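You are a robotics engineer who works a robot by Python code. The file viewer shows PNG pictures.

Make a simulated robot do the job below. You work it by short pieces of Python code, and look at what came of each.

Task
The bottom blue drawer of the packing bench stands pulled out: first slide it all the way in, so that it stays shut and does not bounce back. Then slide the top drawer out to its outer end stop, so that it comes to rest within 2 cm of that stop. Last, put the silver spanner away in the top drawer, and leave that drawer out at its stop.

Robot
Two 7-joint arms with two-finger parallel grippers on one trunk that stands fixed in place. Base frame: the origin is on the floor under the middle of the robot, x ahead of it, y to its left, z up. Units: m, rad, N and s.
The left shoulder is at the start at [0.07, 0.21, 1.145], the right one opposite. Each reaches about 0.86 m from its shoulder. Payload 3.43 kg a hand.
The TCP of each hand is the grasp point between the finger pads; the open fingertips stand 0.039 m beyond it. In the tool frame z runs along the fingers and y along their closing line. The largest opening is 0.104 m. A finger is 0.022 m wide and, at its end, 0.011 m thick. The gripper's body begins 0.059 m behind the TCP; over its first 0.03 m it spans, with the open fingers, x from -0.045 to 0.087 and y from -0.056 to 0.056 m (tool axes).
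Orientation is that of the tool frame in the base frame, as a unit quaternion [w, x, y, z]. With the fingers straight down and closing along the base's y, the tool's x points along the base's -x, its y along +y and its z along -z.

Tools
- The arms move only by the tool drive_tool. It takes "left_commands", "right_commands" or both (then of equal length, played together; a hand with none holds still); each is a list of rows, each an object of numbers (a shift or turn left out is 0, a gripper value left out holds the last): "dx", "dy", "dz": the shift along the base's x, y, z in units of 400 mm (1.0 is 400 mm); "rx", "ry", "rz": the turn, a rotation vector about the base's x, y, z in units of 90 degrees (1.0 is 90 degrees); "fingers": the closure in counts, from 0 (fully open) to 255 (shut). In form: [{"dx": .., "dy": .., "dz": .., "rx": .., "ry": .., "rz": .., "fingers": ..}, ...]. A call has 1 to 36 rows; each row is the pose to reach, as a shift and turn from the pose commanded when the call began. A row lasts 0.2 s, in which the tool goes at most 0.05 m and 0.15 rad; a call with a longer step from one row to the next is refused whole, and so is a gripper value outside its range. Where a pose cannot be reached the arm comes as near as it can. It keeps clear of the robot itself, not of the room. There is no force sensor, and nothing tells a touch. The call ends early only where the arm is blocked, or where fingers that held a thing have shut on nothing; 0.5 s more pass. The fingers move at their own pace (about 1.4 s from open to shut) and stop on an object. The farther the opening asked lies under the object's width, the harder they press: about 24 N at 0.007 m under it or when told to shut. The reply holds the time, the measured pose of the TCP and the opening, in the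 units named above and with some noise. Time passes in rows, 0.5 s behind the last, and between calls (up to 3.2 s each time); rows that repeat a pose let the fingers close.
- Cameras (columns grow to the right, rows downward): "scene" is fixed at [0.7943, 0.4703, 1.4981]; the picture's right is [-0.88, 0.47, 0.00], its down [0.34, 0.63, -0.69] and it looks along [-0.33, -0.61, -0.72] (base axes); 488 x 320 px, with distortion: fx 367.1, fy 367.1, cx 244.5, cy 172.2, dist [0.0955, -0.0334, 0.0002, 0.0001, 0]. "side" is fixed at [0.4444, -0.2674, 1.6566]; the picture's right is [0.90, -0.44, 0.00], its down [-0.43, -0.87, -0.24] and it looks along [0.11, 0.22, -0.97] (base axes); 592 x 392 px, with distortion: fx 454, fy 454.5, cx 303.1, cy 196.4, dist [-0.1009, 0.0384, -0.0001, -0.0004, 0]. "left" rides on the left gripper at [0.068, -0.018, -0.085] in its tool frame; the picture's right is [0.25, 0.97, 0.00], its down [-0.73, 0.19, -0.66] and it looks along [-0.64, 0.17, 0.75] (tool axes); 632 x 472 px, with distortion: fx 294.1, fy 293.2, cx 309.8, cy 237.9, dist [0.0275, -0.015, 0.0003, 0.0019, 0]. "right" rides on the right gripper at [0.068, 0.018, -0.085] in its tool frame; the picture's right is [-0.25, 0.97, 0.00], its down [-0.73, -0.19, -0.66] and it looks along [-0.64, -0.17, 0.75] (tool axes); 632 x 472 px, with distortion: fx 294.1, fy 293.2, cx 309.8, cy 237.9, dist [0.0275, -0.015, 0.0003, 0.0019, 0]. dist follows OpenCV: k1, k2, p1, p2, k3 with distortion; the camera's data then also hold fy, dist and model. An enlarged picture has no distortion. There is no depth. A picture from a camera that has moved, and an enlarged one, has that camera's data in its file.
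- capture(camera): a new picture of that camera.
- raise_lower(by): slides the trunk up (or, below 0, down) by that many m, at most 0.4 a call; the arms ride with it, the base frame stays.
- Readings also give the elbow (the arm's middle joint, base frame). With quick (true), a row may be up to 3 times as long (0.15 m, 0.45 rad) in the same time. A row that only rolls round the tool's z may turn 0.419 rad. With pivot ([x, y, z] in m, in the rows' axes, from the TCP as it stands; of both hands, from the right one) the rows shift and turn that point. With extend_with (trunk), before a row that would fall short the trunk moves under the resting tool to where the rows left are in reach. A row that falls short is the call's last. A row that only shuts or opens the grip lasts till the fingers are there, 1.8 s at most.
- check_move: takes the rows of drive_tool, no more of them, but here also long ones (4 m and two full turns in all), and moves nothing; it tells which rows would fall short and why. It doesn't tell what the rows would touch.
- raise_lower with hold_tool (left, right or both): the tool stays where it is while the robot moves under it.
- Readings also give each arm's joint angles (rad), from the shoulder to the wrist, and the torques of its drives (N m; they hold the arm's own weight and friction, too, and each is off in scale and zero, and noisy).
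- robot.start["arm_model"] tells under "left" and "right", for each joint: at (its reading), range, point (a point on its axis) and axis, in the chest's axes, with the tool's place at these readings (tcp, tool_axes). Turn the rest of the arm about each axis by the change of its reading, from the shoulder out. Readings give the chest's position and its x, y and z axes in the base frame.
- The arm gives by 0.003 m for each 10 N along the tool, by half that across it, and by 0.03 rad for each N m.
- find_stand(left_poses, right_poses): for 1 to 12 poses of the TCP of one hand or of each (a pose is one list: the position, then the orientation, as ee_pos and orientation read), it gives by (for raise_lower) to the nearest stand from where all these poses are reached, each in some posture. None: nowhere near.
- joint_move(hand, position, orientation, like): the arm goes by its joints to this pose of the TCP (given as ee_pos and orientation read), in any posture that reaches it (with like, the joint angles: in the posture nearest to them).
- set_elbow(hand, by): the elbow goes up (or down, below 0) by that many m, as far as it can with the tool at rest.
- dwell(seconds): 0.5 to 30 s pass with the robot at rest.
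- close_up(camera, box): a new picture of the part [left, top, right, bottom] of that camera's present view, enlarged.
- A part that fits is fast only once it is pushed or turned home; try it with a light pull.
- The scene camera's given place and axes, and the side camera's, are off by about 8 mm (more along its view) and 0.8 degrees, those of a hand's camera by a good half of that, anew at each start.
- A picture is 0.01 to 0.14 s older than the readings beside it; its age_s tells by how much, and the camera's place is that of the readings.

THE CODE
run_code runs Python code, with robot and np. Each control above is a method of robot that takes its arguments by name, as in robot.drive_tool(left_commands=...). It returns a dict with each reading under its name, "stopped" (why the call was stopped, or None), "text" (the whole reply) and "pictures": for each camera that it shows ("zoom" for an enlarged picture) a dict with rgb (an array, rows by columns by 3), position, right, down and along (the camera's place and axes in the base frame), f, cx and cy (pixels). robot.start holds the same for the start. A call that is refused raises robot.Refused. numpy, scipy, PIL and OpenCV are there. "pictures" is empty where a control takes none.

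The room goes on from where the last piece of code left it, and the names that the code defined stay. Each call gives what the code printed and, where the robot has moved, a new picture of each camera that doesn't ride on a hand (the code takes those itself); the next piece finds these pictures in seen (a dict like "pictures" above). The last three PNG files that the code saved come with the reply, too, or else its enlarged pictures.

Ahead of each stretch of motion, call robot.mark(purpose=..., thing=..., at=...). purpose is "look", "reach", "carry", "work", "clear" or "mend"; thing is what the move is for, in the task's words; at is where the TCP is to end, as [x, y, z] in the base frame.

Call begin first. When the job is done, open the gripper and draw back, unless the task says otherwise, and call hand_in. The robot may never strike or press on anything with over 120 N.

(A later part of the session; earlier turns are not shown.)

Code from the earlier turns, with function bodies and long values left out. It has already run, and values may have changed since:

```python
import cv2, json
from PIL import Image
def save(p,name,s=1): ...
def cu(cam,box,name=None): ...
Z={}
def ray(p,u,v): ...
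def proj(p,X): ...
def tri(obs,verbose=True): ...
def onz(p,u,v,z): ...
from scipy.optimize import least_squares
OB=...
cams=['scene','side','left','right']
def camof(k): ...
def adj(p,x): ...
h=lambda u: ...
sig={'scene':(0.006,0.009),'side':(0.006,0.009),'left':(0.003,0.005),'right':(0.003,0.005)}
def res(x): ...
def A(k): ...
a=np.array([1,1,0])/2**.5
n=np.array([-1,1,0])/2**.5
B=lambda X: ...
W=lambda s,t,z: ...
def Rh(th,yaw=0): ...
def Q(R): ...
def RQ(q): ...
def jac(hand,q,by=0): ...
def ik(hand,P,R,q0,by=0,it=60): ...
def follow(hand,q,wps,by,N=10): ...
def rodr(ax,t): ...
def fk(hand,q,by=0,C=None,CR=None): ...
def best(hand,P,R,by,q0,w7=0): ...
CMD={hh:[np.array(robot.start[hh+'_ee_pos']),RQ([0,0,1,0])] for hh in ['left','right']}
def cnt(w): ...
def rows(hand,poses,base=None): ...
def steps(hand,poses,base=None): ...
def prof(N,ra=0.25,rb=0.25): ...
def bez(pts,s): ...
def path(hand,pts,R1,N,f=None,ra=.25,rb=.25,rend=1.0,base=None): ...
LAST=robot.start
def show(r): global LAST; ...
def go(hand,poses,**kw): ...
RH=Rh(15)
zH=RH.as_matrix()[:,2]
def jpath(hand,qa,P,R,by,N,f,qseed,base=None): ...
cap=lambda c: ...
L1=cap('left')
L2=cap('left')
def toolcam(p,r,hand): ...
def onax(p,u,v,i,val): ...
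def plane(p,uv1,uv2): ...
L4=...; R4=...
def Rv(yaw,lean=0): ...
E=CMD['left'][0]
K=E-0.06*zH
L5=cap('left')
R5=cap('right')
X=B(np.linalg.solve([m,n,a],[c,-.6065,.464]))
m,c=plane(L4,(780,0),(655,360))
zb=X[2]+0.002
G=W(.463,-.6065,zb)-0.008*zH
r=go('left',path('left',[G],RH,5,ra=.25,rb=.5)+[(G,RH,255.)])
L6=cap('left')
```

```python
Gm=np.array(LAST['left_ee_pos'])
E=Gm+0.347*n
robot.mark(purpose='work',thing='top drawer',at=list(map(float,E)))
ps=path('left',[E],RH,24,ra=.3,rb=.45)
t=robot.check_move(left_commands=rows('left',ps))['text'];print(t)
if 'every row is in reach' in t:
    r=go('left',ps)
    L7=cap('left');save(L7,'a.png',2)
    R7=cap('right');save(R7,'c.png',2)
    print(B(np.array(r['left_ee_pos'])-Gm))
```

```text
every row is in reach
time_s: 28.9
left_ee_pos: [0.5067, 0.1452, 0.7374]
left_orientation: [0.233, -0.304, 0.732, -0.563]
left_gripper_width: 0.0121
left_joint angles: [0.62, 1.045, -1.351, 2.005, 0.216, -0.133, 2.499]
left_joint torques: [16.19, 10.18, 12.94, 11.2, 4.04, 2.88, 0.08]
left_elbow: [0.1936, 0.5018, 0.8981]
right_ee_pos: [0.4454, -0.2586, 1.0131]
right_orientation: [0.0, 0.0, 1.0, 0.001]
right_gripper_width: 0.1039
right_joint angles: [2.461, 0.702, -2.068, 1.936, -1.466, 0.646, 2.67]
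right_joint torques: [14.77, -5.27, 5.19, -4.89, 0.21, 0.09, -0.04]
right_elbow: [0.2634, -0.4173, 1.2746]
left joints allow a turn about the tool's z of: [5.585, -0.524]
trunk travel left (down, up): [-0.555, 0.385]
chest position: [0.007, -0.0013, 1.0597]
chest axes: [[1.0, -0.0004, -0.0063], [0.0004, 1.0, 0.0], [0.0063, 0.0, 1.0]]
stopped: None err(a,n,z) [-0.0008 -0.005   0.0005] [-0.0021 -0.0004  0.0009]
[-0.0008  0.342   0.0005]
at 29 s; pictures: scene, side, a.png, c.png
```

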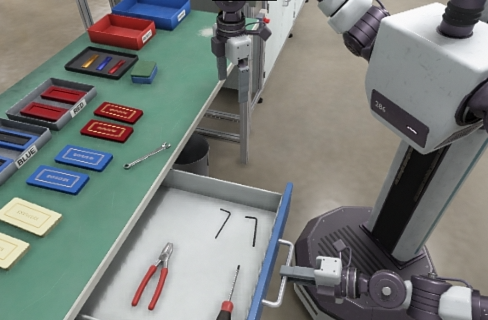

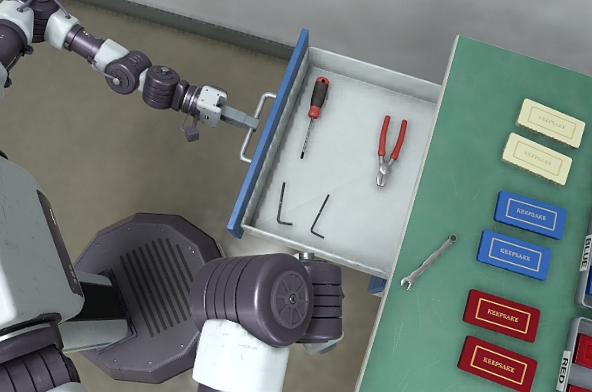

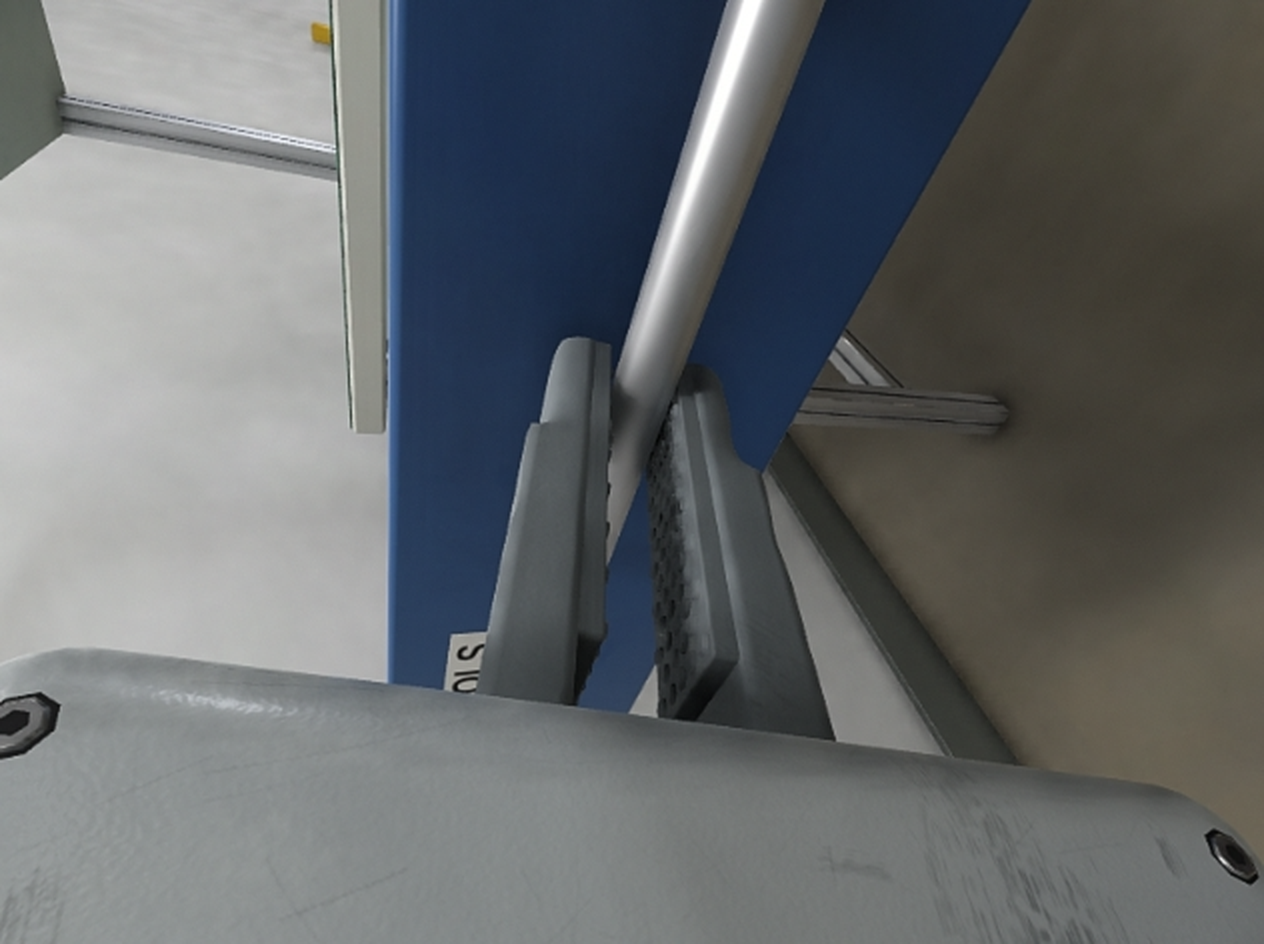

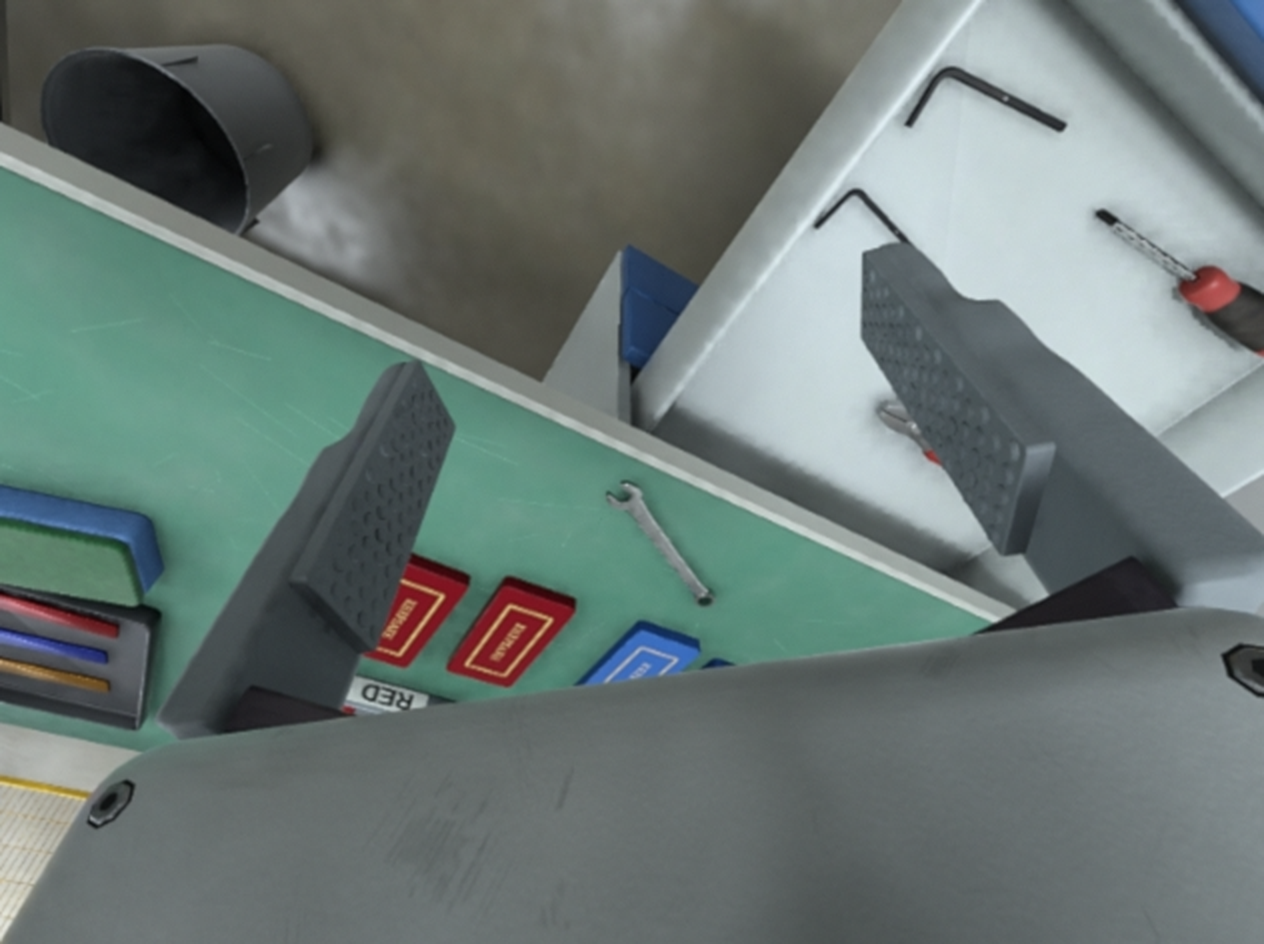

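```python
q=np.array(LAST['left_joint angles']);T,RT,J=jac('left',q,-.085)
dt=np.array(LAST['left_joint torques'])-np.array([10.5,7.5,7.5,4.6,1.6,.6,.05])
w=np.linalg.lstsq(J[:3].T,dt,rcond=None)[0];print('force a,n,z',B(w),J[:3].T@w-dt)
print('cabinet side',B(onz(R4,h(620),h(357),.41)),B(onz(R4,h(430),h(640),.41)))
Z['side6']=cu('side',[220,60,480,300]);save(Z['side6'],'a.png',2)
Z['scene6']=cu('scene',[80,160,310,320]);save(Z['scene6'],'b.png',2)
Z['right6']=cu('right',[290,0,632,320]);save(Z['right6'],'c.png',2)
```

```text
force a,n,z [-3.2744 14.8491 21.8327] [-0.352  -0.1308 -0.0674 -0.1501  0.8387  0.3066 -0.0298]
cabinet side [ 0.2198 -0.6521  0.41  ] [ 0.2168 -1.1395  0.41  ]
at 29 s; pictures: a.png, b.png, c.png
```

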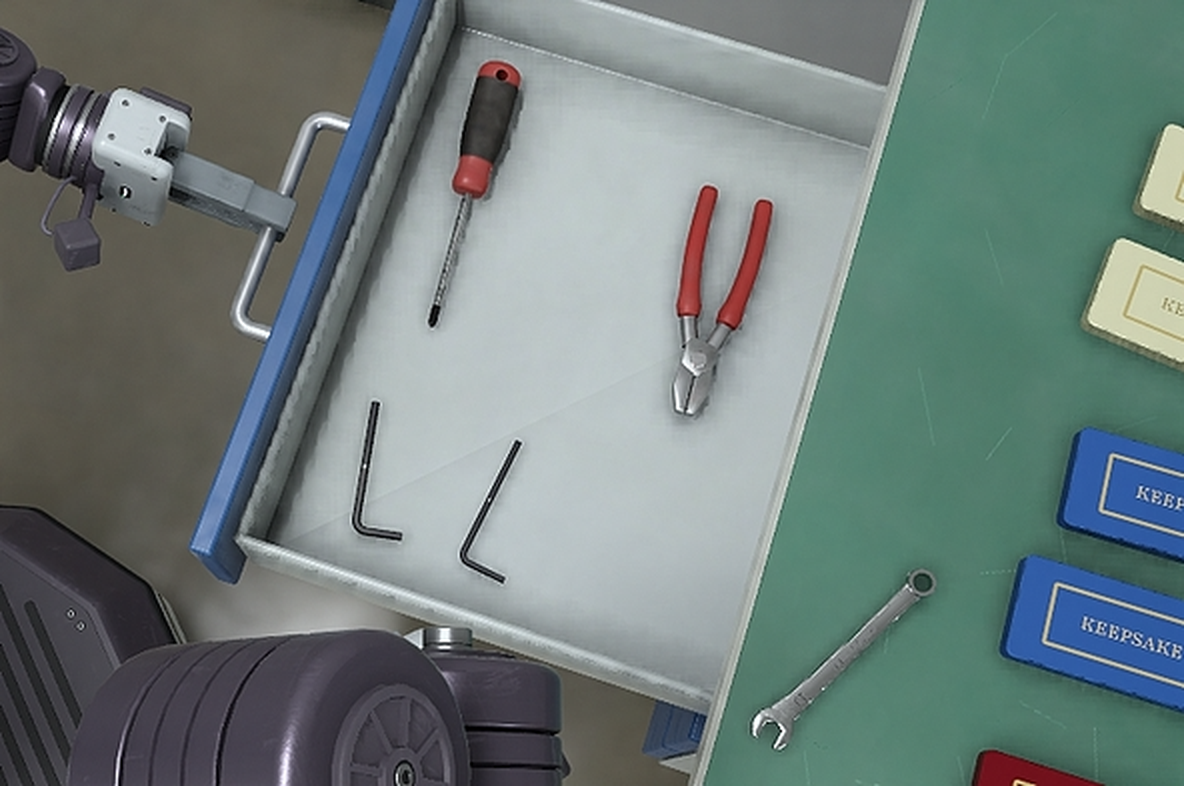

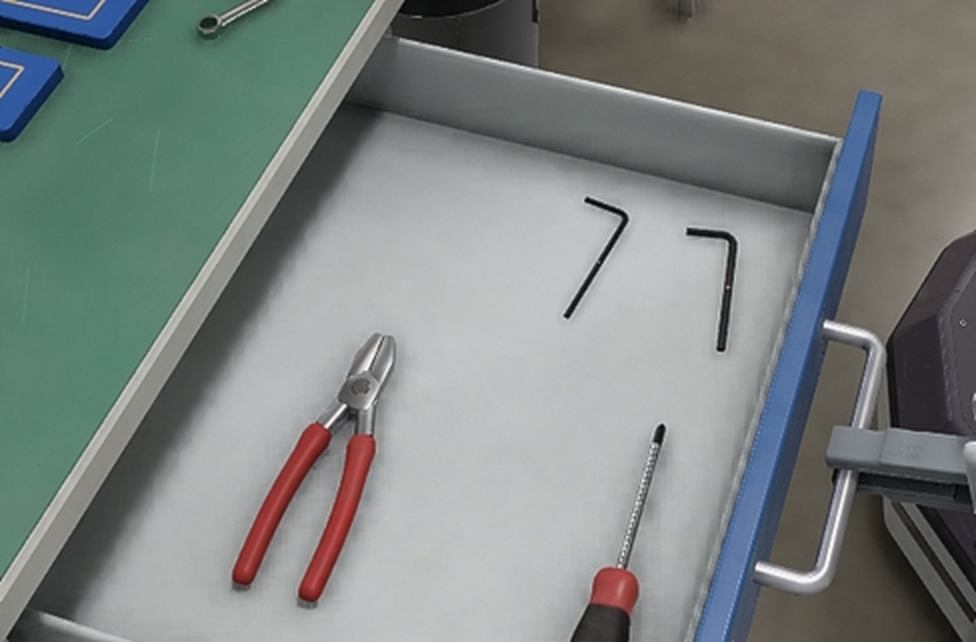

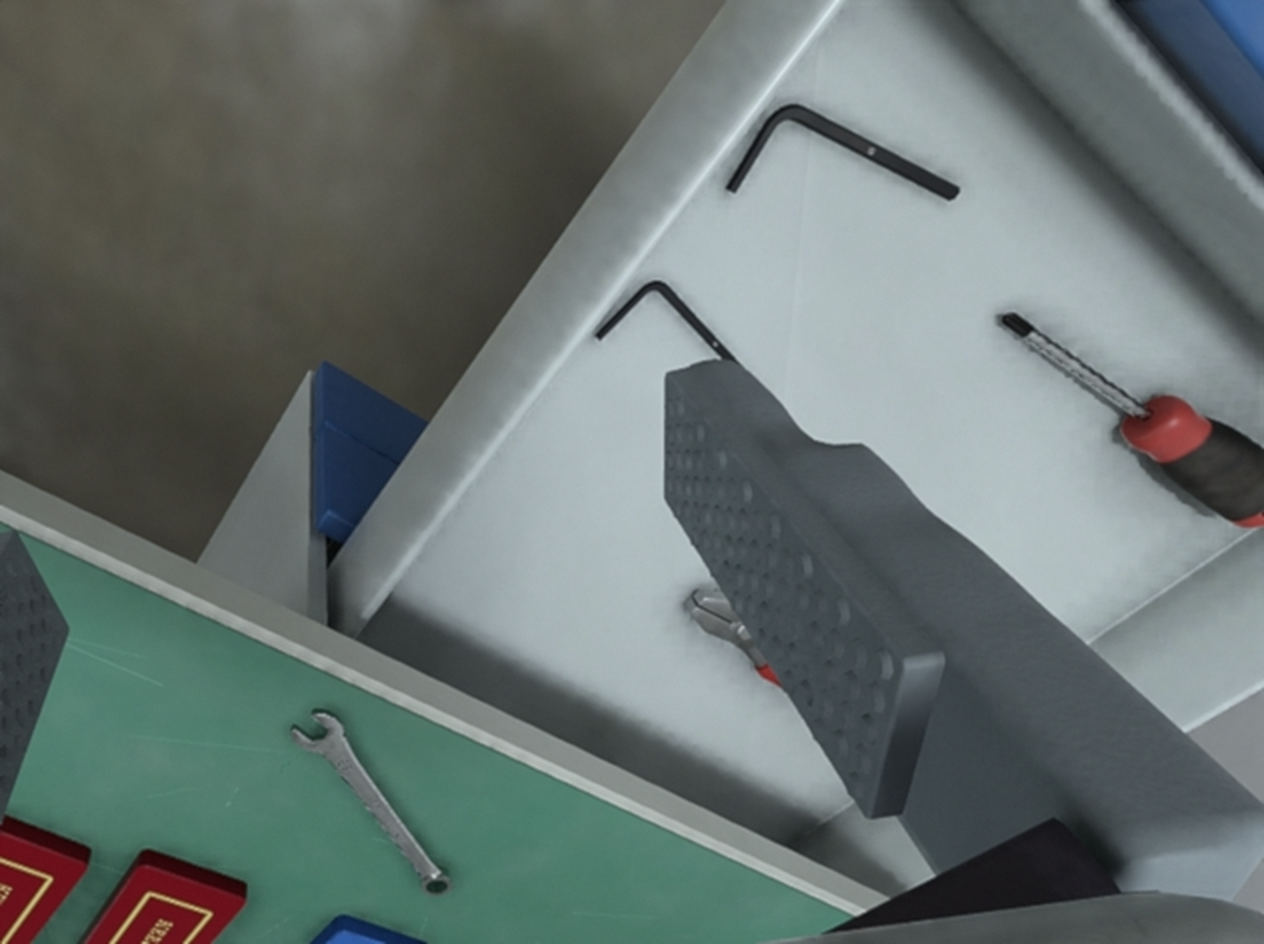

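```python
P1=np.array(LAST['left_ee_pos'])
S0=cu('side',[215,170,275,245])
E=CMD['left'][0]+0.006*n-[0,0,.002]
robot.mark(purpose='work',thing='top drawer',at=list(map(float,E)))
r=go('left',path('left',[E],RH,2))
print(B(np.array(r['left_ee_pos'])-P1))
dt=np.array(LAST['left_joint torques'])-np.array([10.5,7.5,7.5,4.6,1.6,.6,.05])
print('force a,n,z',B(np.linalg.lstsq(J[:3].T,dt,rcond=None)[0]))
S1=cu('side',[215,170,275,245])
def shift(p,q,box=None):
    g=lambda p:cv2.cvtColor(p['rgb'].astype(np.uint8),cv2.COLOR_RGB2GRAY).astype(np.float32)
    A_,B_=g(p),g(q)
    if box: A_=A_[box[1]:box[3],box[0]:box[2]].copy();B_=B_[box[1]:box[3],box[0]:box[2]].copy()
    M=np.eye(2,3,dtype=np.float32)
    c,M=cv2.findTransformECC(A_,B_,M,cv2.MOTION_TRANSLATION)
    return M[:,2],c
print(shift(S0,S1,[230,20,520,340]),'mm/px',1000*.93/S0['f'])
Image.fromarray(np.hstack([S0['rgb'],S1['rgb']]).astype(np.uint8)).save('b.png')
save(cap('left'),'a.png',2)
```

```text
time_s: 29.7
left_ee_pos: [0.5022, 0.1495, 0.7394]
left_orientation: [0.233, -0.304, 0.732, -0.563]
left_gripper_width: 0.0121
left_joint angles: [0.609, 1.063, -1.351, 2.016, 0.223, -0.124, 2.498]
left_joint torques: [12.9, 10.87, 11.65, 8.97, 3.17, 2.2, 0.04]
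left_elbow: [0.1861, 0.5012, 0.9013]
right_ee_pos: [0.4442, -0.2594, 1.0126]
right_orientation: [0.0, 0.0, 1.0, 0.001]
right_gripper_width: 0.1039
right_joint angles: [2.461, 0.702, -2.068, 1.934, -1.466, 0.646, 2.669]
right_joint torques: [14.19, -5.85, 4.57, -4.59, 0.24, 0.06, 0.03]
right_elbow: [0.2638, -0.4174, 1.2724]
left joints allow a turn about the tool's z of: [5.585, -0.524]
trunk travel left (down, up): [-0.555, 0.385]
chest position: [0.006, -0.0003, 1.0591]
chest axes: [[1.0, -0.0002, -0.0058], [0.0002, 1.0, 0.0006], [0.0058, -0.0006, 1.0]]
stopped: None err(a,n,z) [-0.0009 -0.0047  0.0045] [-0.0021 -0.0004  0.0009]
[-0.0001  0.0062  0.002 ]
force a,n,z [-2.1552 15.1834 15.8283]
(array([ 0.0003, -0.0013], dtype=float32), 0.9999597433034775) mm/px 0.39280283831728335
at 30 s; pictures: scene, side, b.png, a.png
```

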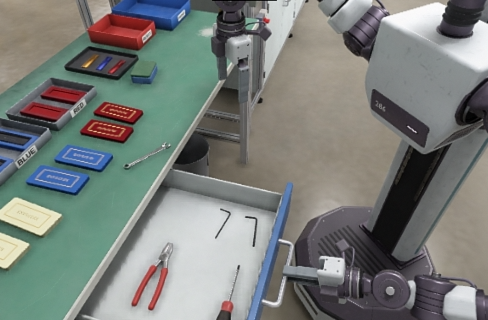

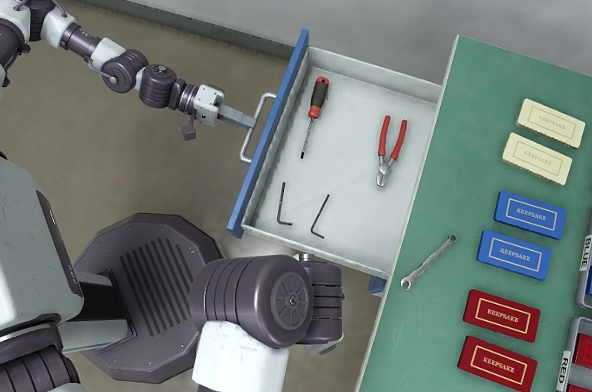

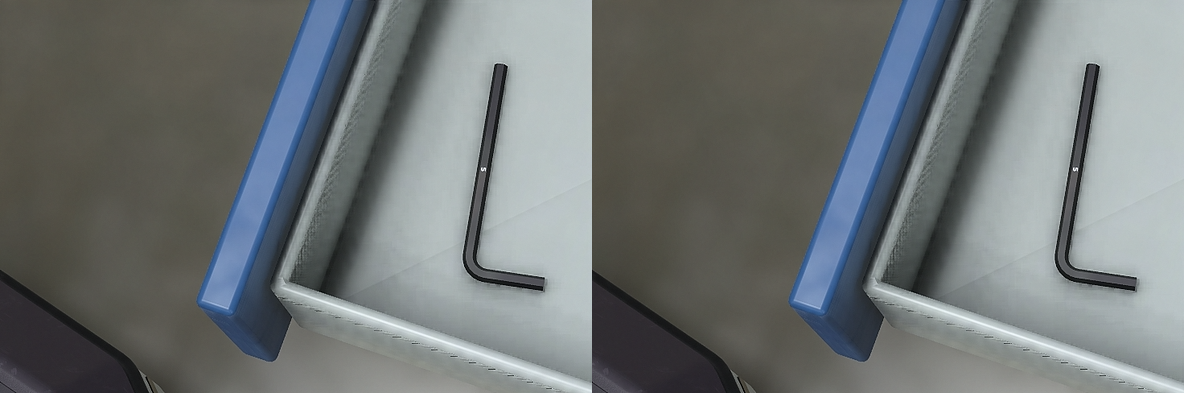

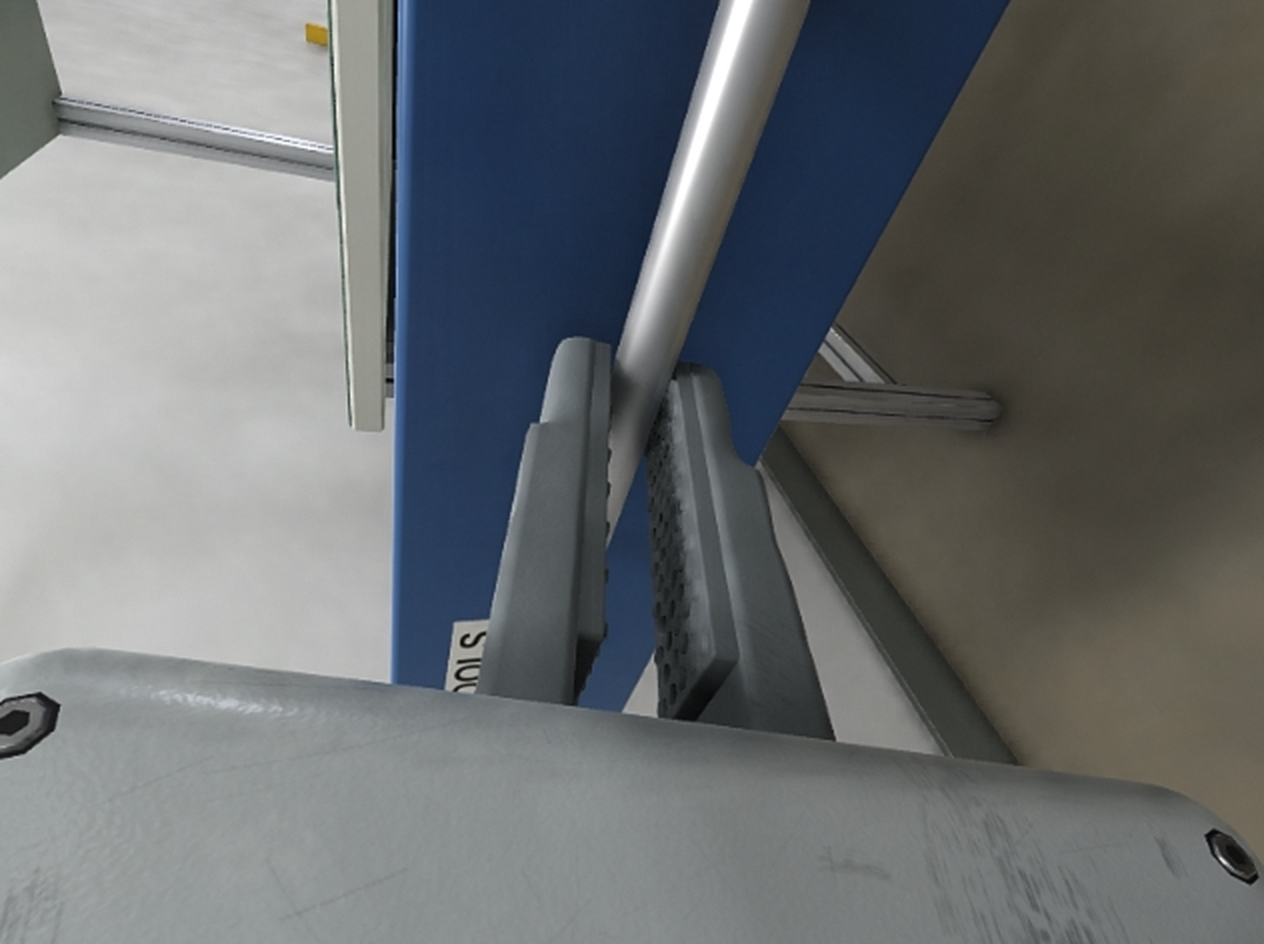

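```python
E=CMD['left'][0];K=E-0.09*zH
psl=[(E,RH,cnt(.035))]+path('left',[K],RH,5,f=0.,ra=.35,rb=.35)
t=robot.check_move(left_commands=rows('left',psl))['text'];print(t)
assert 'every row is in reach' in t
robot.mark(purpose='clear',thing='top drawer',at=list(map(float,K)))
r=go('left',psl)
S2=cu('side',[215,170,275,245]);sh=shift(S0,S2,[230,20,520,340]);print(sh)
assert np.abs(sh[0]).max()<10
RS=Rv(15.5,4);zS=RS.as_matrix()[:,2]
Sp=np.array([.686,-.2895,.818])
pre=Sp-0.07*zS
ps=path('right',[pre+[-.04,0,.10],pre],RS,11,f=cnt(.026),rend=.85,rb=.35)
t=robot.check_move(right_commands=rows('right',ps+[(Sp-0.02*zS,RS,None)]))['text'];print(t,steps('right',ps).max(0))
assert 'every row is in reach' in t
robot.mark(purpose='reach',thing='silver spanner',at=list(map(float,pre)))
r=go('right',ps)
R8=cap('right');save(R8,'a.png',2)
Z['right8']=cu('right',[230,110,400,300]);save(Z['right8'],'b.png',2)
Z['scene8']=cu('scene',[100,110,200,183]);save(Z['scene8'],'c.png',2)
```

```text
every row is in reach
time_s: 32.4
left_ee_pos: [0.4336, 0.2142, 0.7594]
left_orientation: [0.233, -0.305, 0.733, -0.561]
left_gripper_width: 0.1042
left_joint angles: [0.478, 1.325, -1.358, 2.166, 0.335, -0.003, 2.475]
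left_joint torques: [8.37, 10.85, 8.07, 5.19, 1.57, 0.64, 0.02]
left_elbow: [0.1279, 0.5484, 0.9633]
right_ee_pos: [0.4434, -0.2569, 1.0132]
right_orientation: [0.0, 0.0, 1.0, 0.0]
right_gripper_width: 0.1039
right_joint angles: [2.456, 0.698, -2.07, 1.927, -1.464, 0.646, 2.665]
right_joint torques: [15.34, -4.48, 5.36, -4.32, 0.08, 0.13, 0.03]
right_elbow: [0.2645, -0.4159, 1.2732]
left joints allow a turn about the tool's z of: [5.411, -0.524]
trunk travel left (down, up): [-0.555, 0.385]
chest position: [0.003, 0.001, 1.0595]
chest axes: [[1.0, 0.0, -0.0029], [0.0, 1.0, -0.0006], [0.0029, 0.0006, 1.0]]
stopped: None err(a,n,z) [-0.0037  0.0026  0.0012] [0.0015 0.0024 0.0027]
(array([-0.0004,  0.0014], dtype=float32), 0.9999437401007153)
every row is in reach [0.0367 0.0427]
time_s: 35.1
left_ee_pos: [0.4334, 0.2152, 0.7588]
left_orientation: [0.233, -0.305, 0.733, -0.561]
left_gripper_width: 0.1042
left_joint angles: [0.476, 1.325, -1.358, 2.166, 0.339, -0.002, 2.473]
left_joint torques: [8.08, 10.68, 7.67, 4.22, 1.58, 0.77, 0.07]
left_elbow: [0.129, 0.546, 0.9627]
right_ee_pos: [0.6817, -0.29, 0.8887]
right_orientation: [0.033, -0.135, 0.99, 0.004]
right_gripper_width: 0.0259
right_joint angles: [1.918, 0.208, -2.559, 0.67, -1.119, 0.899, 1.838]
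right_joint torques: [24.64, -0.57, 1.15, -5.92, 0.29, 0.01, 0.04]
right_elbow: [0.4092, -0.2656, 1.1579]
right joints allow a turn about the tool's z of: [1.396, -4.887]
trunk travel left (down, up): [-0.555, 0.385]
chest position: [0.0042, 0.0015, 1.0609]
chest axes: [[1.0, 0.0, -0.0038], [0.0, 1.0, -0.0009], [0.0038, 0.0009, 1.0]]
stopped: None err(a,n,z) [0.0009 0.0003 0.0009] [-0.0018  0.0029  0.0005]
at 35 s; pictures: scene, side, a.png, b.png, c.png
```

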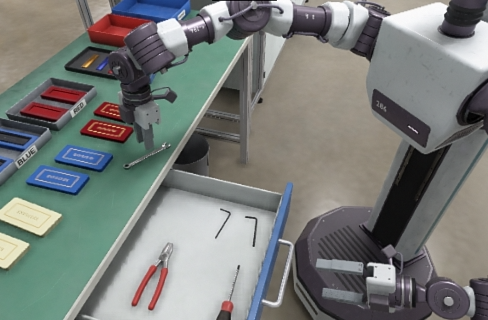

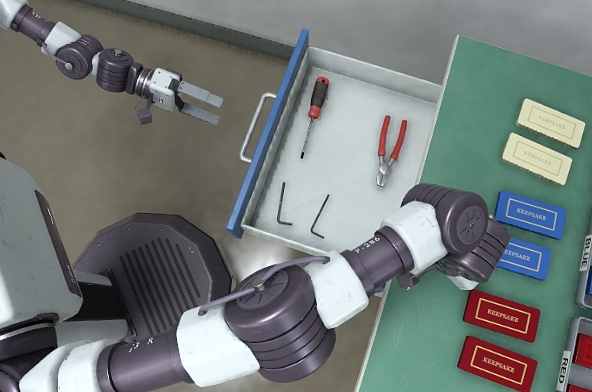

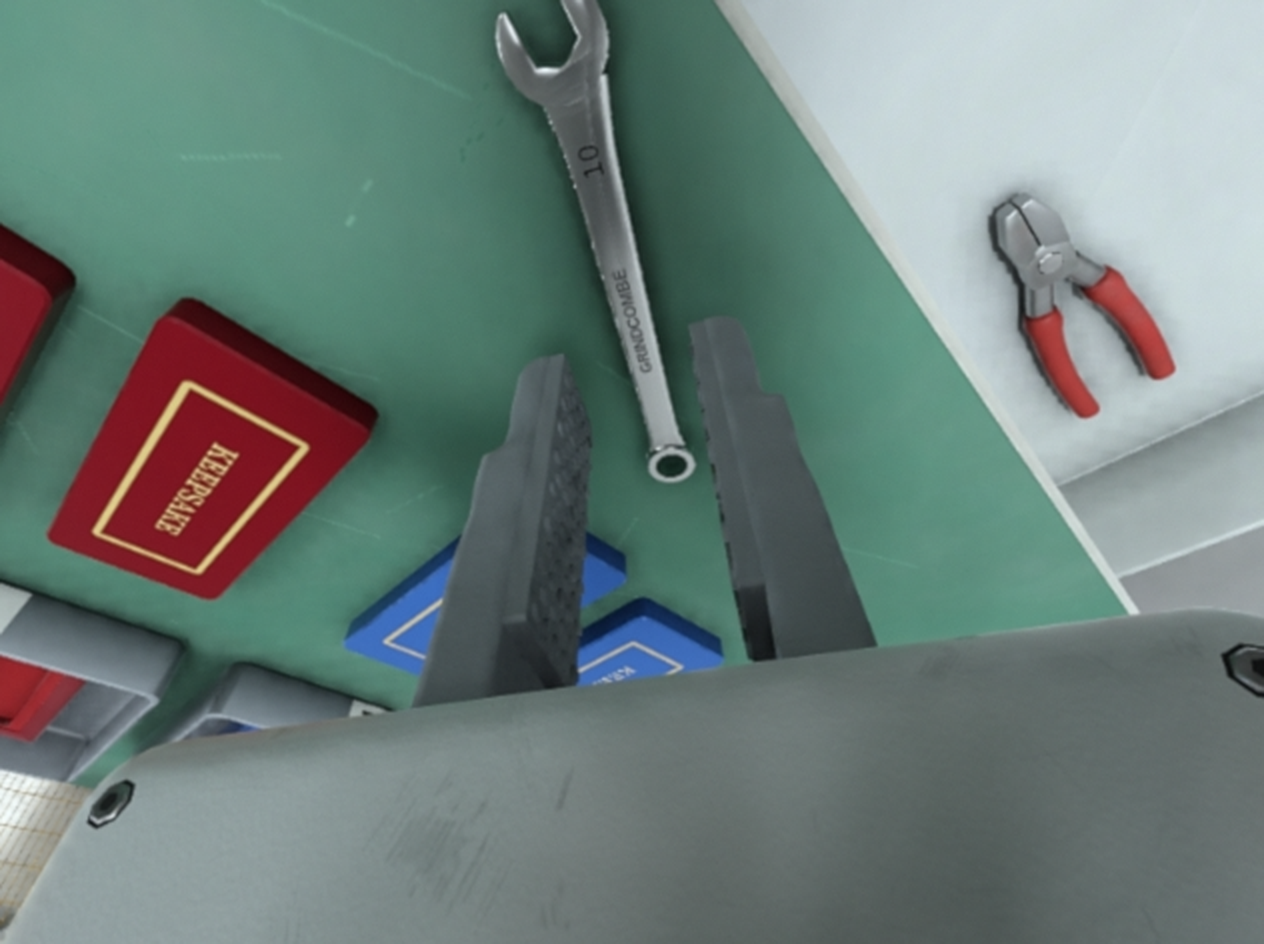

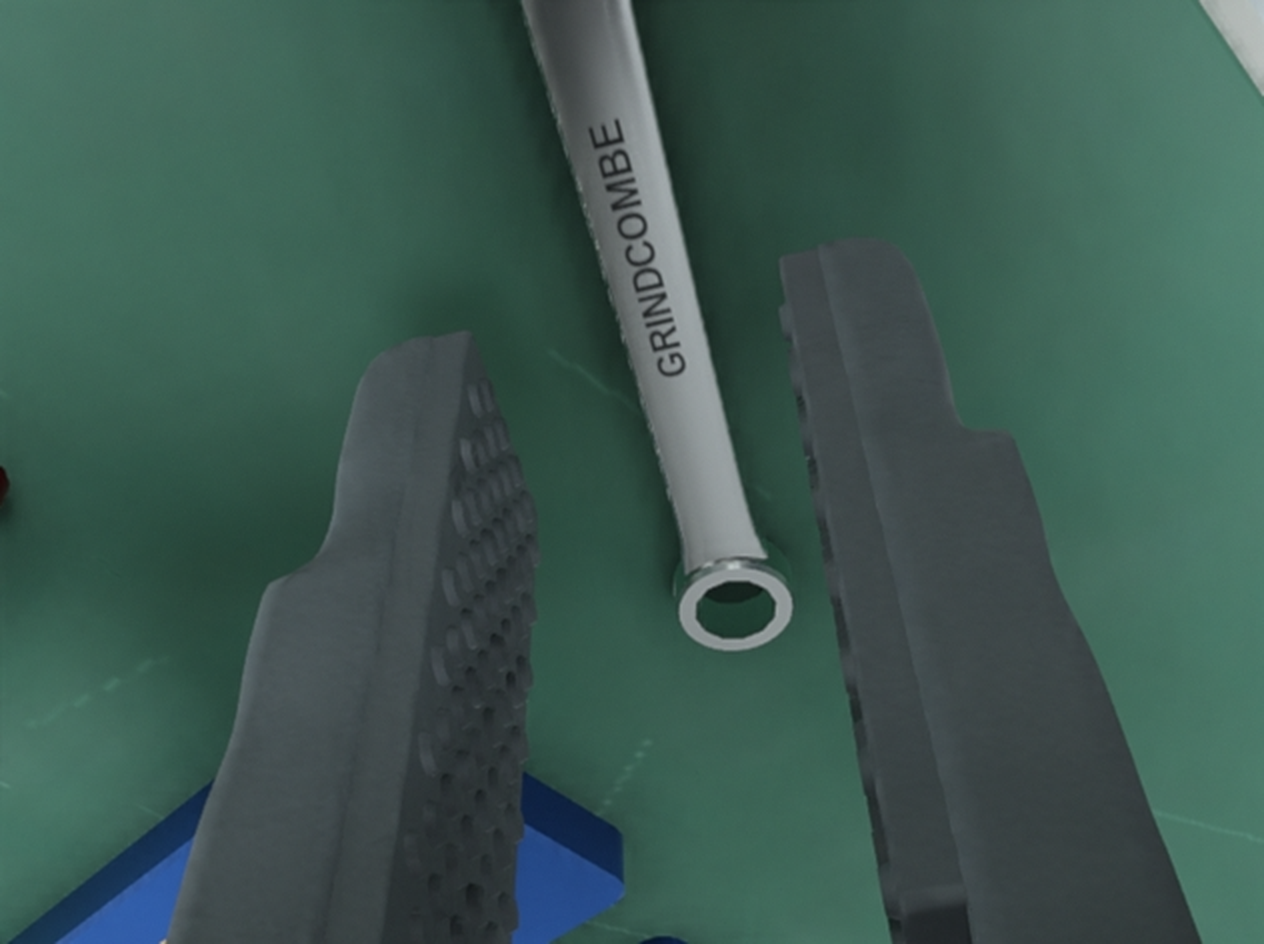

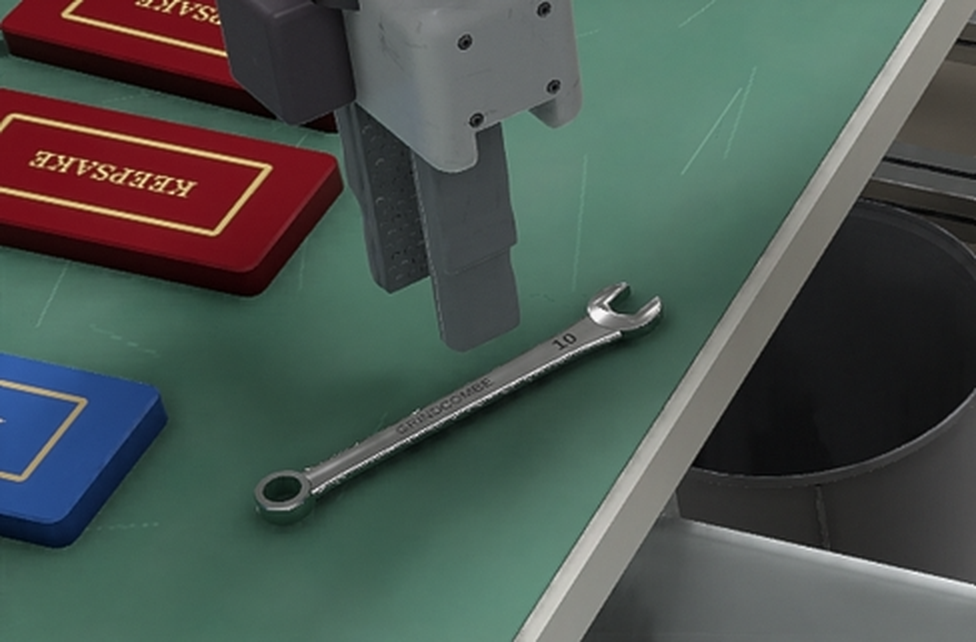

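```python
Z['right9']=R8;Z['left2']=L2;Z['left5']=L5
OB2=dict(OB)
OB2['ring']=OB['ring']+[('right8',736,609),('scene8',281,488),('right6',436,884)]
OB2['ten']=[('right9',591,160),('scene8',565,342),('side3',591,669),('scene2',595,229)]
OB2['E']=[('right8',604,123),('scene8',491,381)]
OB2['G']=[('right8',672,377),('scene8',399,431)]
OB2['d1']=[('right9',367,185),('scene2',489,113)]
OB2['d2']=[('right9',351,220),('scene2',447,107)]
OB2['d3']=[('right9',280,157),('scene2',490,58)]
OB2['gold']=[('right9',307,444),('scene8',220,236),('scene2',119,81)]
OB2['gold2']=[('right9',186,383),('scene8',269,167)]
OB2['pl']=[('right9',1051,263),('scene6',361,387),('side6',698,357)]
OB2['k1']=[('right6',871,151),('scene6',728,287),('side6',364,466)]
OB2['k2']=[('right6',716,344),('scene6',599,263),('side6',489,501)]
OB2['k3']=[('right6',599,337),('scene6',586,200),('side6',504,580)]
OB2['k4']=[('right6',956,193),('scene6',721,350),('side6',375,402)]
OB2['k5']=[('scene6',567,317),('side6',518,441)]
OB2['sd']=[('right6',1002,318),('scene6',661,425),('side6',432,327)]
OB2['plt']=[('right9',1010,201),('scene6',383,335),('side6',686,414)]
OB2['tcB']=OB['tcB']+[('left5',573,496),('left2',84,87)]
OB2['mcB']=OB['mcB']+[('left5',849,495)]
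OB2['mcA']=OB['mcA']+[('left5',1140,68)]
OB2['bcB']=OB['bcB']+[('left2',564,453)]
def adj2(p,x):
    M=np.c_[p['right'],p['down'],p['along']];return adj(p,np.r_[M@x[:3],M@x[3:]])
TR=RQ(LAST['right_orientation']).as_matrix();TP=np.array(LAST['right_ee_pos'])
def nomcam(p,hand):
    s=1 if hand=='left' else -1
    q=dict(p);q['position']=np.array([.068,-.018*s,-.085]);q['right']=np.array([.2530*s,.9675,0]);q['down']=np.array([-.7293,.1907*s,-.657]);q['along']=np.array([-.6356,.1662*s,.754]);return q
FO=[(nomcam(R7,'right'),'right',(417,361),(1,-1),.104),(nomcam(R7,'right'),'right',(863,253),(1,1),.104),(nomcam(R7,'right'),'right',(455,427),(-1,-1),.104),
    (nomcam(Z['right8'],'right'),'right',(469,331),(1,-1),.026),(nomcam(Z['right8'],'right'),'right',(781,258),(1,1),.026),
    (nomcam(L1,'left'),'left',(401,257),(1,-1),.104),(nomcam(L1,'left'),'left',(851,367),(1,1),.104),(nomcam(L1,'left'),'left',(812,433),(-1,1),.104),
    (nomcam(L2,'left'),'left',(521,306),(1,-1),.05),(nomcam(L2,'left'),'left',(755,363),(1,1),.05),(nomcam(L2,'left'),'left',(720,432),(-1,1),.05)]
names2=list(OB2)
def res2(x):
    r=[]
    for i,c in enumerate(cams):
        r+=list(x[6*i:6*i+3]/sig[c][0])+list(x[6*i+3:6*i+6]/sig[c][1])
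    hw,sl,g=x[24:27];r+=[(hw-.0105)/.001,(sl-.175)/.03,g/.0005]
    tip=lambda s,w:np.array([s[0]*hw,s[1]*(w/2+g),.039-sl*(.104-w)])
    for p,c,uv,s,w in FO:
        i=cams.index(c);r+=list((proj(adj2(p,x[6*i:6*i+6]),tip(s,w))[0]-[h(uv[0]),h(uv[1])])/(p['f']*.003))
    p=Z['scene8'];r+=list((proj(adj2(p,x[:6]),TP+TR@tip((-1,-1),.026))[0]-[h(391),h(293)])/(p['f']*.001))
    for j,nn in enumerate(names2):
        X=x[27+3*j:30+3*j]
        for k,u,v in OB2[nn]:
            i=cams.index(camof(k));sg=.001 if i<2 else .003
            r+=list((proj(adj2(Z[k],x[6*i:6*i+6]),X)[0]-[h(u),h(v)])/(Z[k]['f']*sg))
    return np.array(r)
X0=[tri([(Z[k],h(u),h(v)) for k,u,v in OB2[nn]])[0] for nn in names2]
s2=least_squares(res2,np.r_[np.zeros(24),.0105,.175,0,np.ravel(X0)],loss='soft_l1',max_nfev=25)
print(s2.cost,s2.x[:24].reshape(4,6),s2.x[24:27],res2(s2.x)[27:51])
CB={c:s2.x[6*i:6*i+6] for i,c in enumerate(cams)}
PT2={nn:s2.x[27+3*j:30+3*j] for j,nn in enumerate(names2)}
for nn in names2: print(nn,PT2[nn],B(PT2[nn]))
```

```text
34.715073571697644 [[-0.0111 -0.0019  0.0046  0.0061  0.0036 -0.003 ]
 [-0.0002  0.0008  0.0006  0.0023 -0.0034  0.0069]
 [-0.0012  0.0007 -0.0009  0.0004 -0.0043  0.0004]
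 [-0.0034  0.0021 -0.0043 -0.0029 -0.0041 -0.0013]] [0.0103 0.173  0.001 ] [ 0.9945  0.5483 -0.1348 -0.0922 -0.0229 -0.0836 -0.3355  0.0936 -0.5134
 -0.0169 -0.4963 -0.0845  0.5454 -0.3018  0.1835 -0.0514  0.0917  0.3586
 -0.8139 -0.7432  0.0471  0.9188  1.1575  0.1404]
blue [0.6375 0.0399 0.4449] [ 0.479  -0.4225  0.4449]
black [0.7017 0.1179 0.4428] [ 0.5796 -0.4128  0.4428]
usb [ 0.5484 -0.0313  0.4337] [ 0.3656 -0.4099  0.4337]
mk1 [ 0.6894 -0.066   0.44  ] [ 0.4408 -0.5341  0.44  ]
mk2 [ 0.7396 -0.0072  0.4401] [ 0.5179 -0.5281  0.4401]
tfA [ 0.7226 -0.1856  0.7359] [ 0.3797 -0.6422  0.7359]
tfB [ 0.8358 -0.0719  0.7347] [ 0.5401 -0.6418  0.7347]
mfA [ 0.723  -0.1865  0.6121] [ 0.3793 -0.6431  0.6121]
mfB [ 0.8368 -0.0735  0.6111] [ 0.5397 -0.6437  0.6111]
tcA [ 0.7031 -0.1633  0.7362] [ 0.3817 -0.6126  0.7362]
tcB [ 0.8116 -0.0529  0.7345] [ 0.5364 -0.6113  0.7345]
mcA [ 0.702  -0.1641  0.6147] [ 0.3804 -0.6124  0.6147]
mcB [ 0.8118 -0.0539  0.6112] [ 0.5359 -0.6121  0.6112]
bcA [0.4651 0.0775 0.4903] [ 0.3836 -0.2741  0.4903]
bcB [0.5726 0.1874 0.488 ] [ 0.5374 -0.2724  0.488 ]
bfA [0.4824 0.0548 0.4873] [ 0.3799 -0.3023  0.4873]
bTBo [0.7098 0.2758 0.532 ] [ 0.6969 -0.3069  0.532 ]
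bTBi [0.7194 0.2676 0.5319] [ 0.6979 -0.3195  0.5319]
ring [ 0.746  -0.276   0.8269] [ 0.3324 -0.7227  0.8269]
jaw [ 0.6319 -0.3066  0.825 ] [ 0.23   -0.6636  0.825 ]
mLA [ 0.6147 -0.2977  0.5416] [ 0.2242 -0.6452  0.5416]
gapA [ 0.6135 -0.2965  0.6595] [ 0.2242 -0.6435  0.6595]
ten [ 0.651  -0.3017  0.8242] [ 0.247  -0.6737  0.8242]
E [ 0.677  -0.2949  0.8248] [ 0.2702 -0.6872  0.8248]
G [ 0.7086 -0.2862  0.8254] [ 0.2986 -0.7035  0.8254]
d1 [ 0.6584 -0.356   0.8201] [ 0.2138 -0.7173  0.8201]
d2 [ 0.6666 -0.3622  0.8206] [ 0.2152 -0.7275  0.8206]
d3 [ 0.6522 -0.374   0.821 ] [ 0.1967 -0.7256  0.821 ]
gold [ 0.7322 -0.3928  0.8314] [ 0.24   -0.7955  0.8314]
gold2 [ 0.709  -0.4186  0.8314] [ 0.2053 -0.7973  0.8314]
pl [ 0.7404 -0.0726  0.6835] [ 0.4723 -0.5749  0.6835]
k1 [ 0.4987 -0.0356  0.6758] [ 0.3274 -0.3778  0.6758]
k2 [ 0.565  -0.0951  0.6737] [ 0.3323 -0.4668  0.6737]
k3 [ 0.5489 -0.1487  0.6724] [ 0.2829 -0.4933  0.6724]
k4 [0.5257 0.0034 0.673 ] [ 0.3741 -0.3693  0.673 ]
k5 [ 0.6022 -0.0664  0.6726] [ 0.3789 -0.4727  0.6726]
sd [0.5858 0.0342 0.6753] [ 0.4384 -0.39    0.6753]
plt [ 0.7134 -0.1049  0.6788] [ 0.4303 -0.5786  0.6788]
at 35 s; pictures: none, as the robot has not moved
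```

```python
RS=Rv(15.2,4);zS=RS.as_matrix()[:,2]
Gs=np.array([.684,-.2930,.8212])-0.0227*zS-[0.0005,0.0005,0.0004]
G1=Gs+[0,0,.0018]
robot.mark(purpose='reach',thing='silver spanner',at=list(map(float,Gs)))
r=go('right',path('right',[G1+[0,0,.015],G1],RS,5,f=cnt(.020),ra=.2,rb=.6))
Z['right10']=cu('right',[230,110,400,300]);save(Z['right10'],'b.png',2)
Z['scene10']=cu('scene',[110,130,190,183]);save(Z['scene10'],'c.png',2)
```

```text
time_s: 37.3
left_ee_pos: [0.4334, 0.215, 0.7589]
left_orientation: [0.233, -0.305, 0.733, -0.561]
left_gripper_width: 0.1042
left_joint angles: [0.476, 1.325, -1.358, 2.164, 0.339, 0.0, 2.473]
left_joint torques: [8.34, 11.22, 7.58, 4.7, 1.66, 0.71, 0.06]
left_elbow: [0.129, 0.546, 0.9627]
right_ee_pos: [0.68, -0.2917, 0.845]
right_orientation: [0.032, -0.134, 0.99, 0.004]
right_gripper_width: 0.0201
right_joint angles: [1.833, 0.244, -2.424, 0.658, -1.161, 0.757, 1.796]
right_joint torques: [25.62, -1.46, 1.48, -5.87, 0.34, 0.17, -0.01]
right_elbow: [0.4136, -0.2715, 1.1278]
right joints allow a turn about the tool's z of: [1.396, -4.887]
trunk travel left (down, up): [-0.555, 0.385]
chest position: [0.0041, 0.0014, 1.0611]
chest axes: [[1.0, 0.0, -0.0037], [0.0, 1.0, -0.0008], [0.0037, 0.0008, 1.0]]
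stopped: None err(a,n,z) [ 0.0002  0.003  -0.0002] [-0.002   0.0049  0.0038]
at 37 s; pictures: scene, side, b.png, c.png
```

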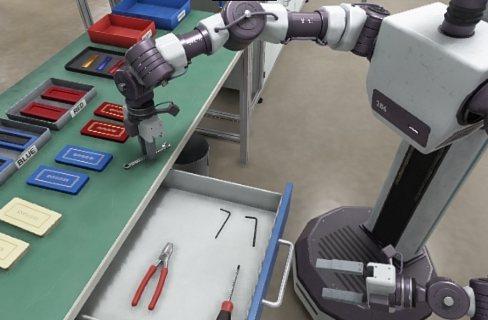

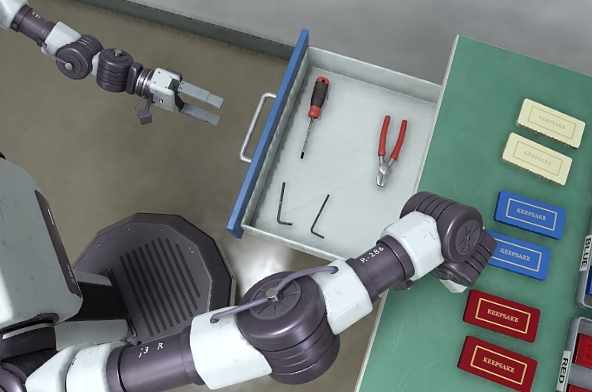

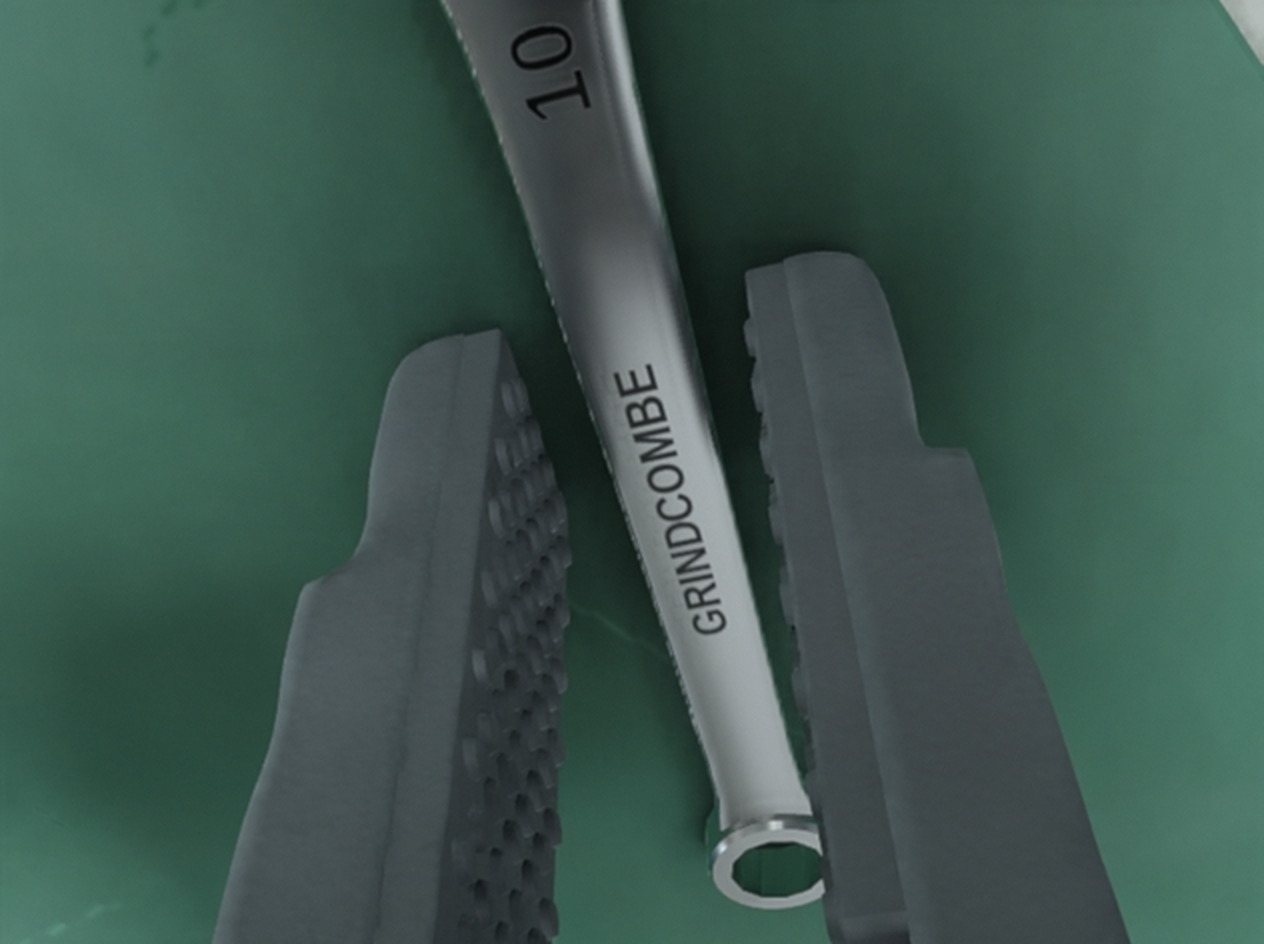

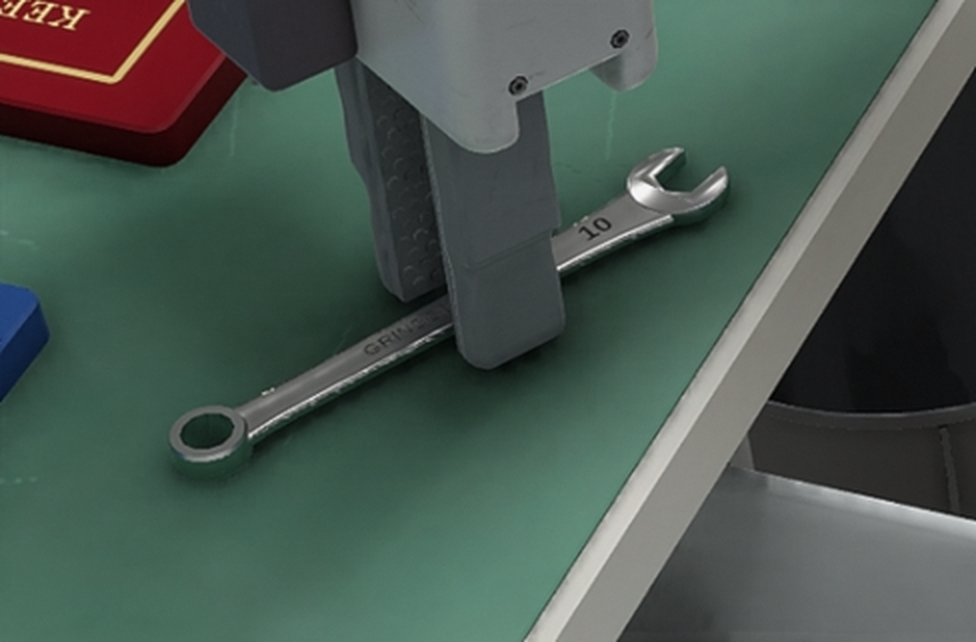

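```python
G2=CMD['right'][0]-[0,0,.0023]
robot.mark(purpose='reach',thing='silver spanner',at=list(map(float,G2)))
r=go('right',[(G2,RS,255.),(G2,RS,255.)])
Gm=np.array(r['right_ee_pos'])
Z['right11']=cu('right',[230,110,400,300]);save(Z['right11'],'b.png',2)
Z['scene11']=cu('scene',[110,130,190,183]);save(Z['scene11'],'c.png',2)
D=W(.43,-.452,.671+(Gm[2]-.8203))
D1=D+[0,0,.025]
ps=path('right',[G2+[-.005,0,.11],np.r_[D[:2],.96],np.r_[D[:2],.83],D1],RS,17,ra=.3,rb=.35)
print(np.array([B(p[0]) for p in ps]),steps('right',ps).max(0))
print(robot.check_move(right_commands=rows('right',ps+[(D-[0,0,.005],RS,None)]))['text'])
```

```text
time_s: 37.8
left_ee_pos: [0.4335, 0.2151, 0.7589]
left_orientation: [0.233, -0.305, 0.733, -0.561]
left_gripper_width: 0.1042
left_joint angles: [0.476, 1.325, -1.358, 2.164, 0.339, 0.0, 2.473]
left_joint torques: [8.12, 11.52, 7.46, 5.04, 1.7, 0.71, 0.05]
left_elbow: [0.129, 0.546, 0.9627]
right_ee_pos: [0.6813, -0.2928, 0.8439]
right_orientation: [0.033, -0.131, 0.991, 0.003]
right_gripper_width: 0.0114
right_joint angles: [1.831, 0.246, -2.419, 0.66, -1.164, 0.75, 1.801]
right_joint torques: [23.65, -0.4, 1.77, -5.16, 0.3, 0.07, 0.13]
right_elbow: [0.4143, -0.2782, 1.1312]
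right joints allow a turn about the tool's z of: [1.396, -4.887]
trunk travel left (down, up): [-0.555, 0.385]
chest position: [0.0042, 0.0015, 1.0611]
chest axes: [[1.0, 0.0, -0.0038], [0.0, 1.0, -0.0009], [0.0038, 0.0009, 1.0]]
stopped: None err(a,n,z) [0.0003 0.0013 0.001 ] [-0.0035  0.0028 -0.0025]
[[ 0.2743 -0.6898  0.8468]
 [ 0.2751 -0.6878  0.8582]
 [ 0.2793 -0.6802  0.8754]
 [ 0.2896 -0.6636  0.8939]
 [ 0.3064 -0.6374  0.9091]
 [ 0.3275 -0.6052  0.9173]
 [ 0.3492 -0.5723  0.9175]
 [ 0.3707 -0.5402  0.9099]
 [ 0.3907 -0.5103  0.894 ]
 [ 0.4077 -0.485   0.8691]
 [ 0.4199 -0.4669  0.8365]
 [ 0.4265 -0.4572  0.802 ]
 [ 0.429  -0.4534  0.7726]
 [ 0.4298 -0.4523  0.7494]
 [ 0.43   -0.452   0.7329]
 [ 0.43   -0.452   0.7229]
 [ 0.43   -0.452   0.7196]] [0.0394 0.    ]
every row is in reach
at 38 s; pictures: scene, side, b.png, c.png
```

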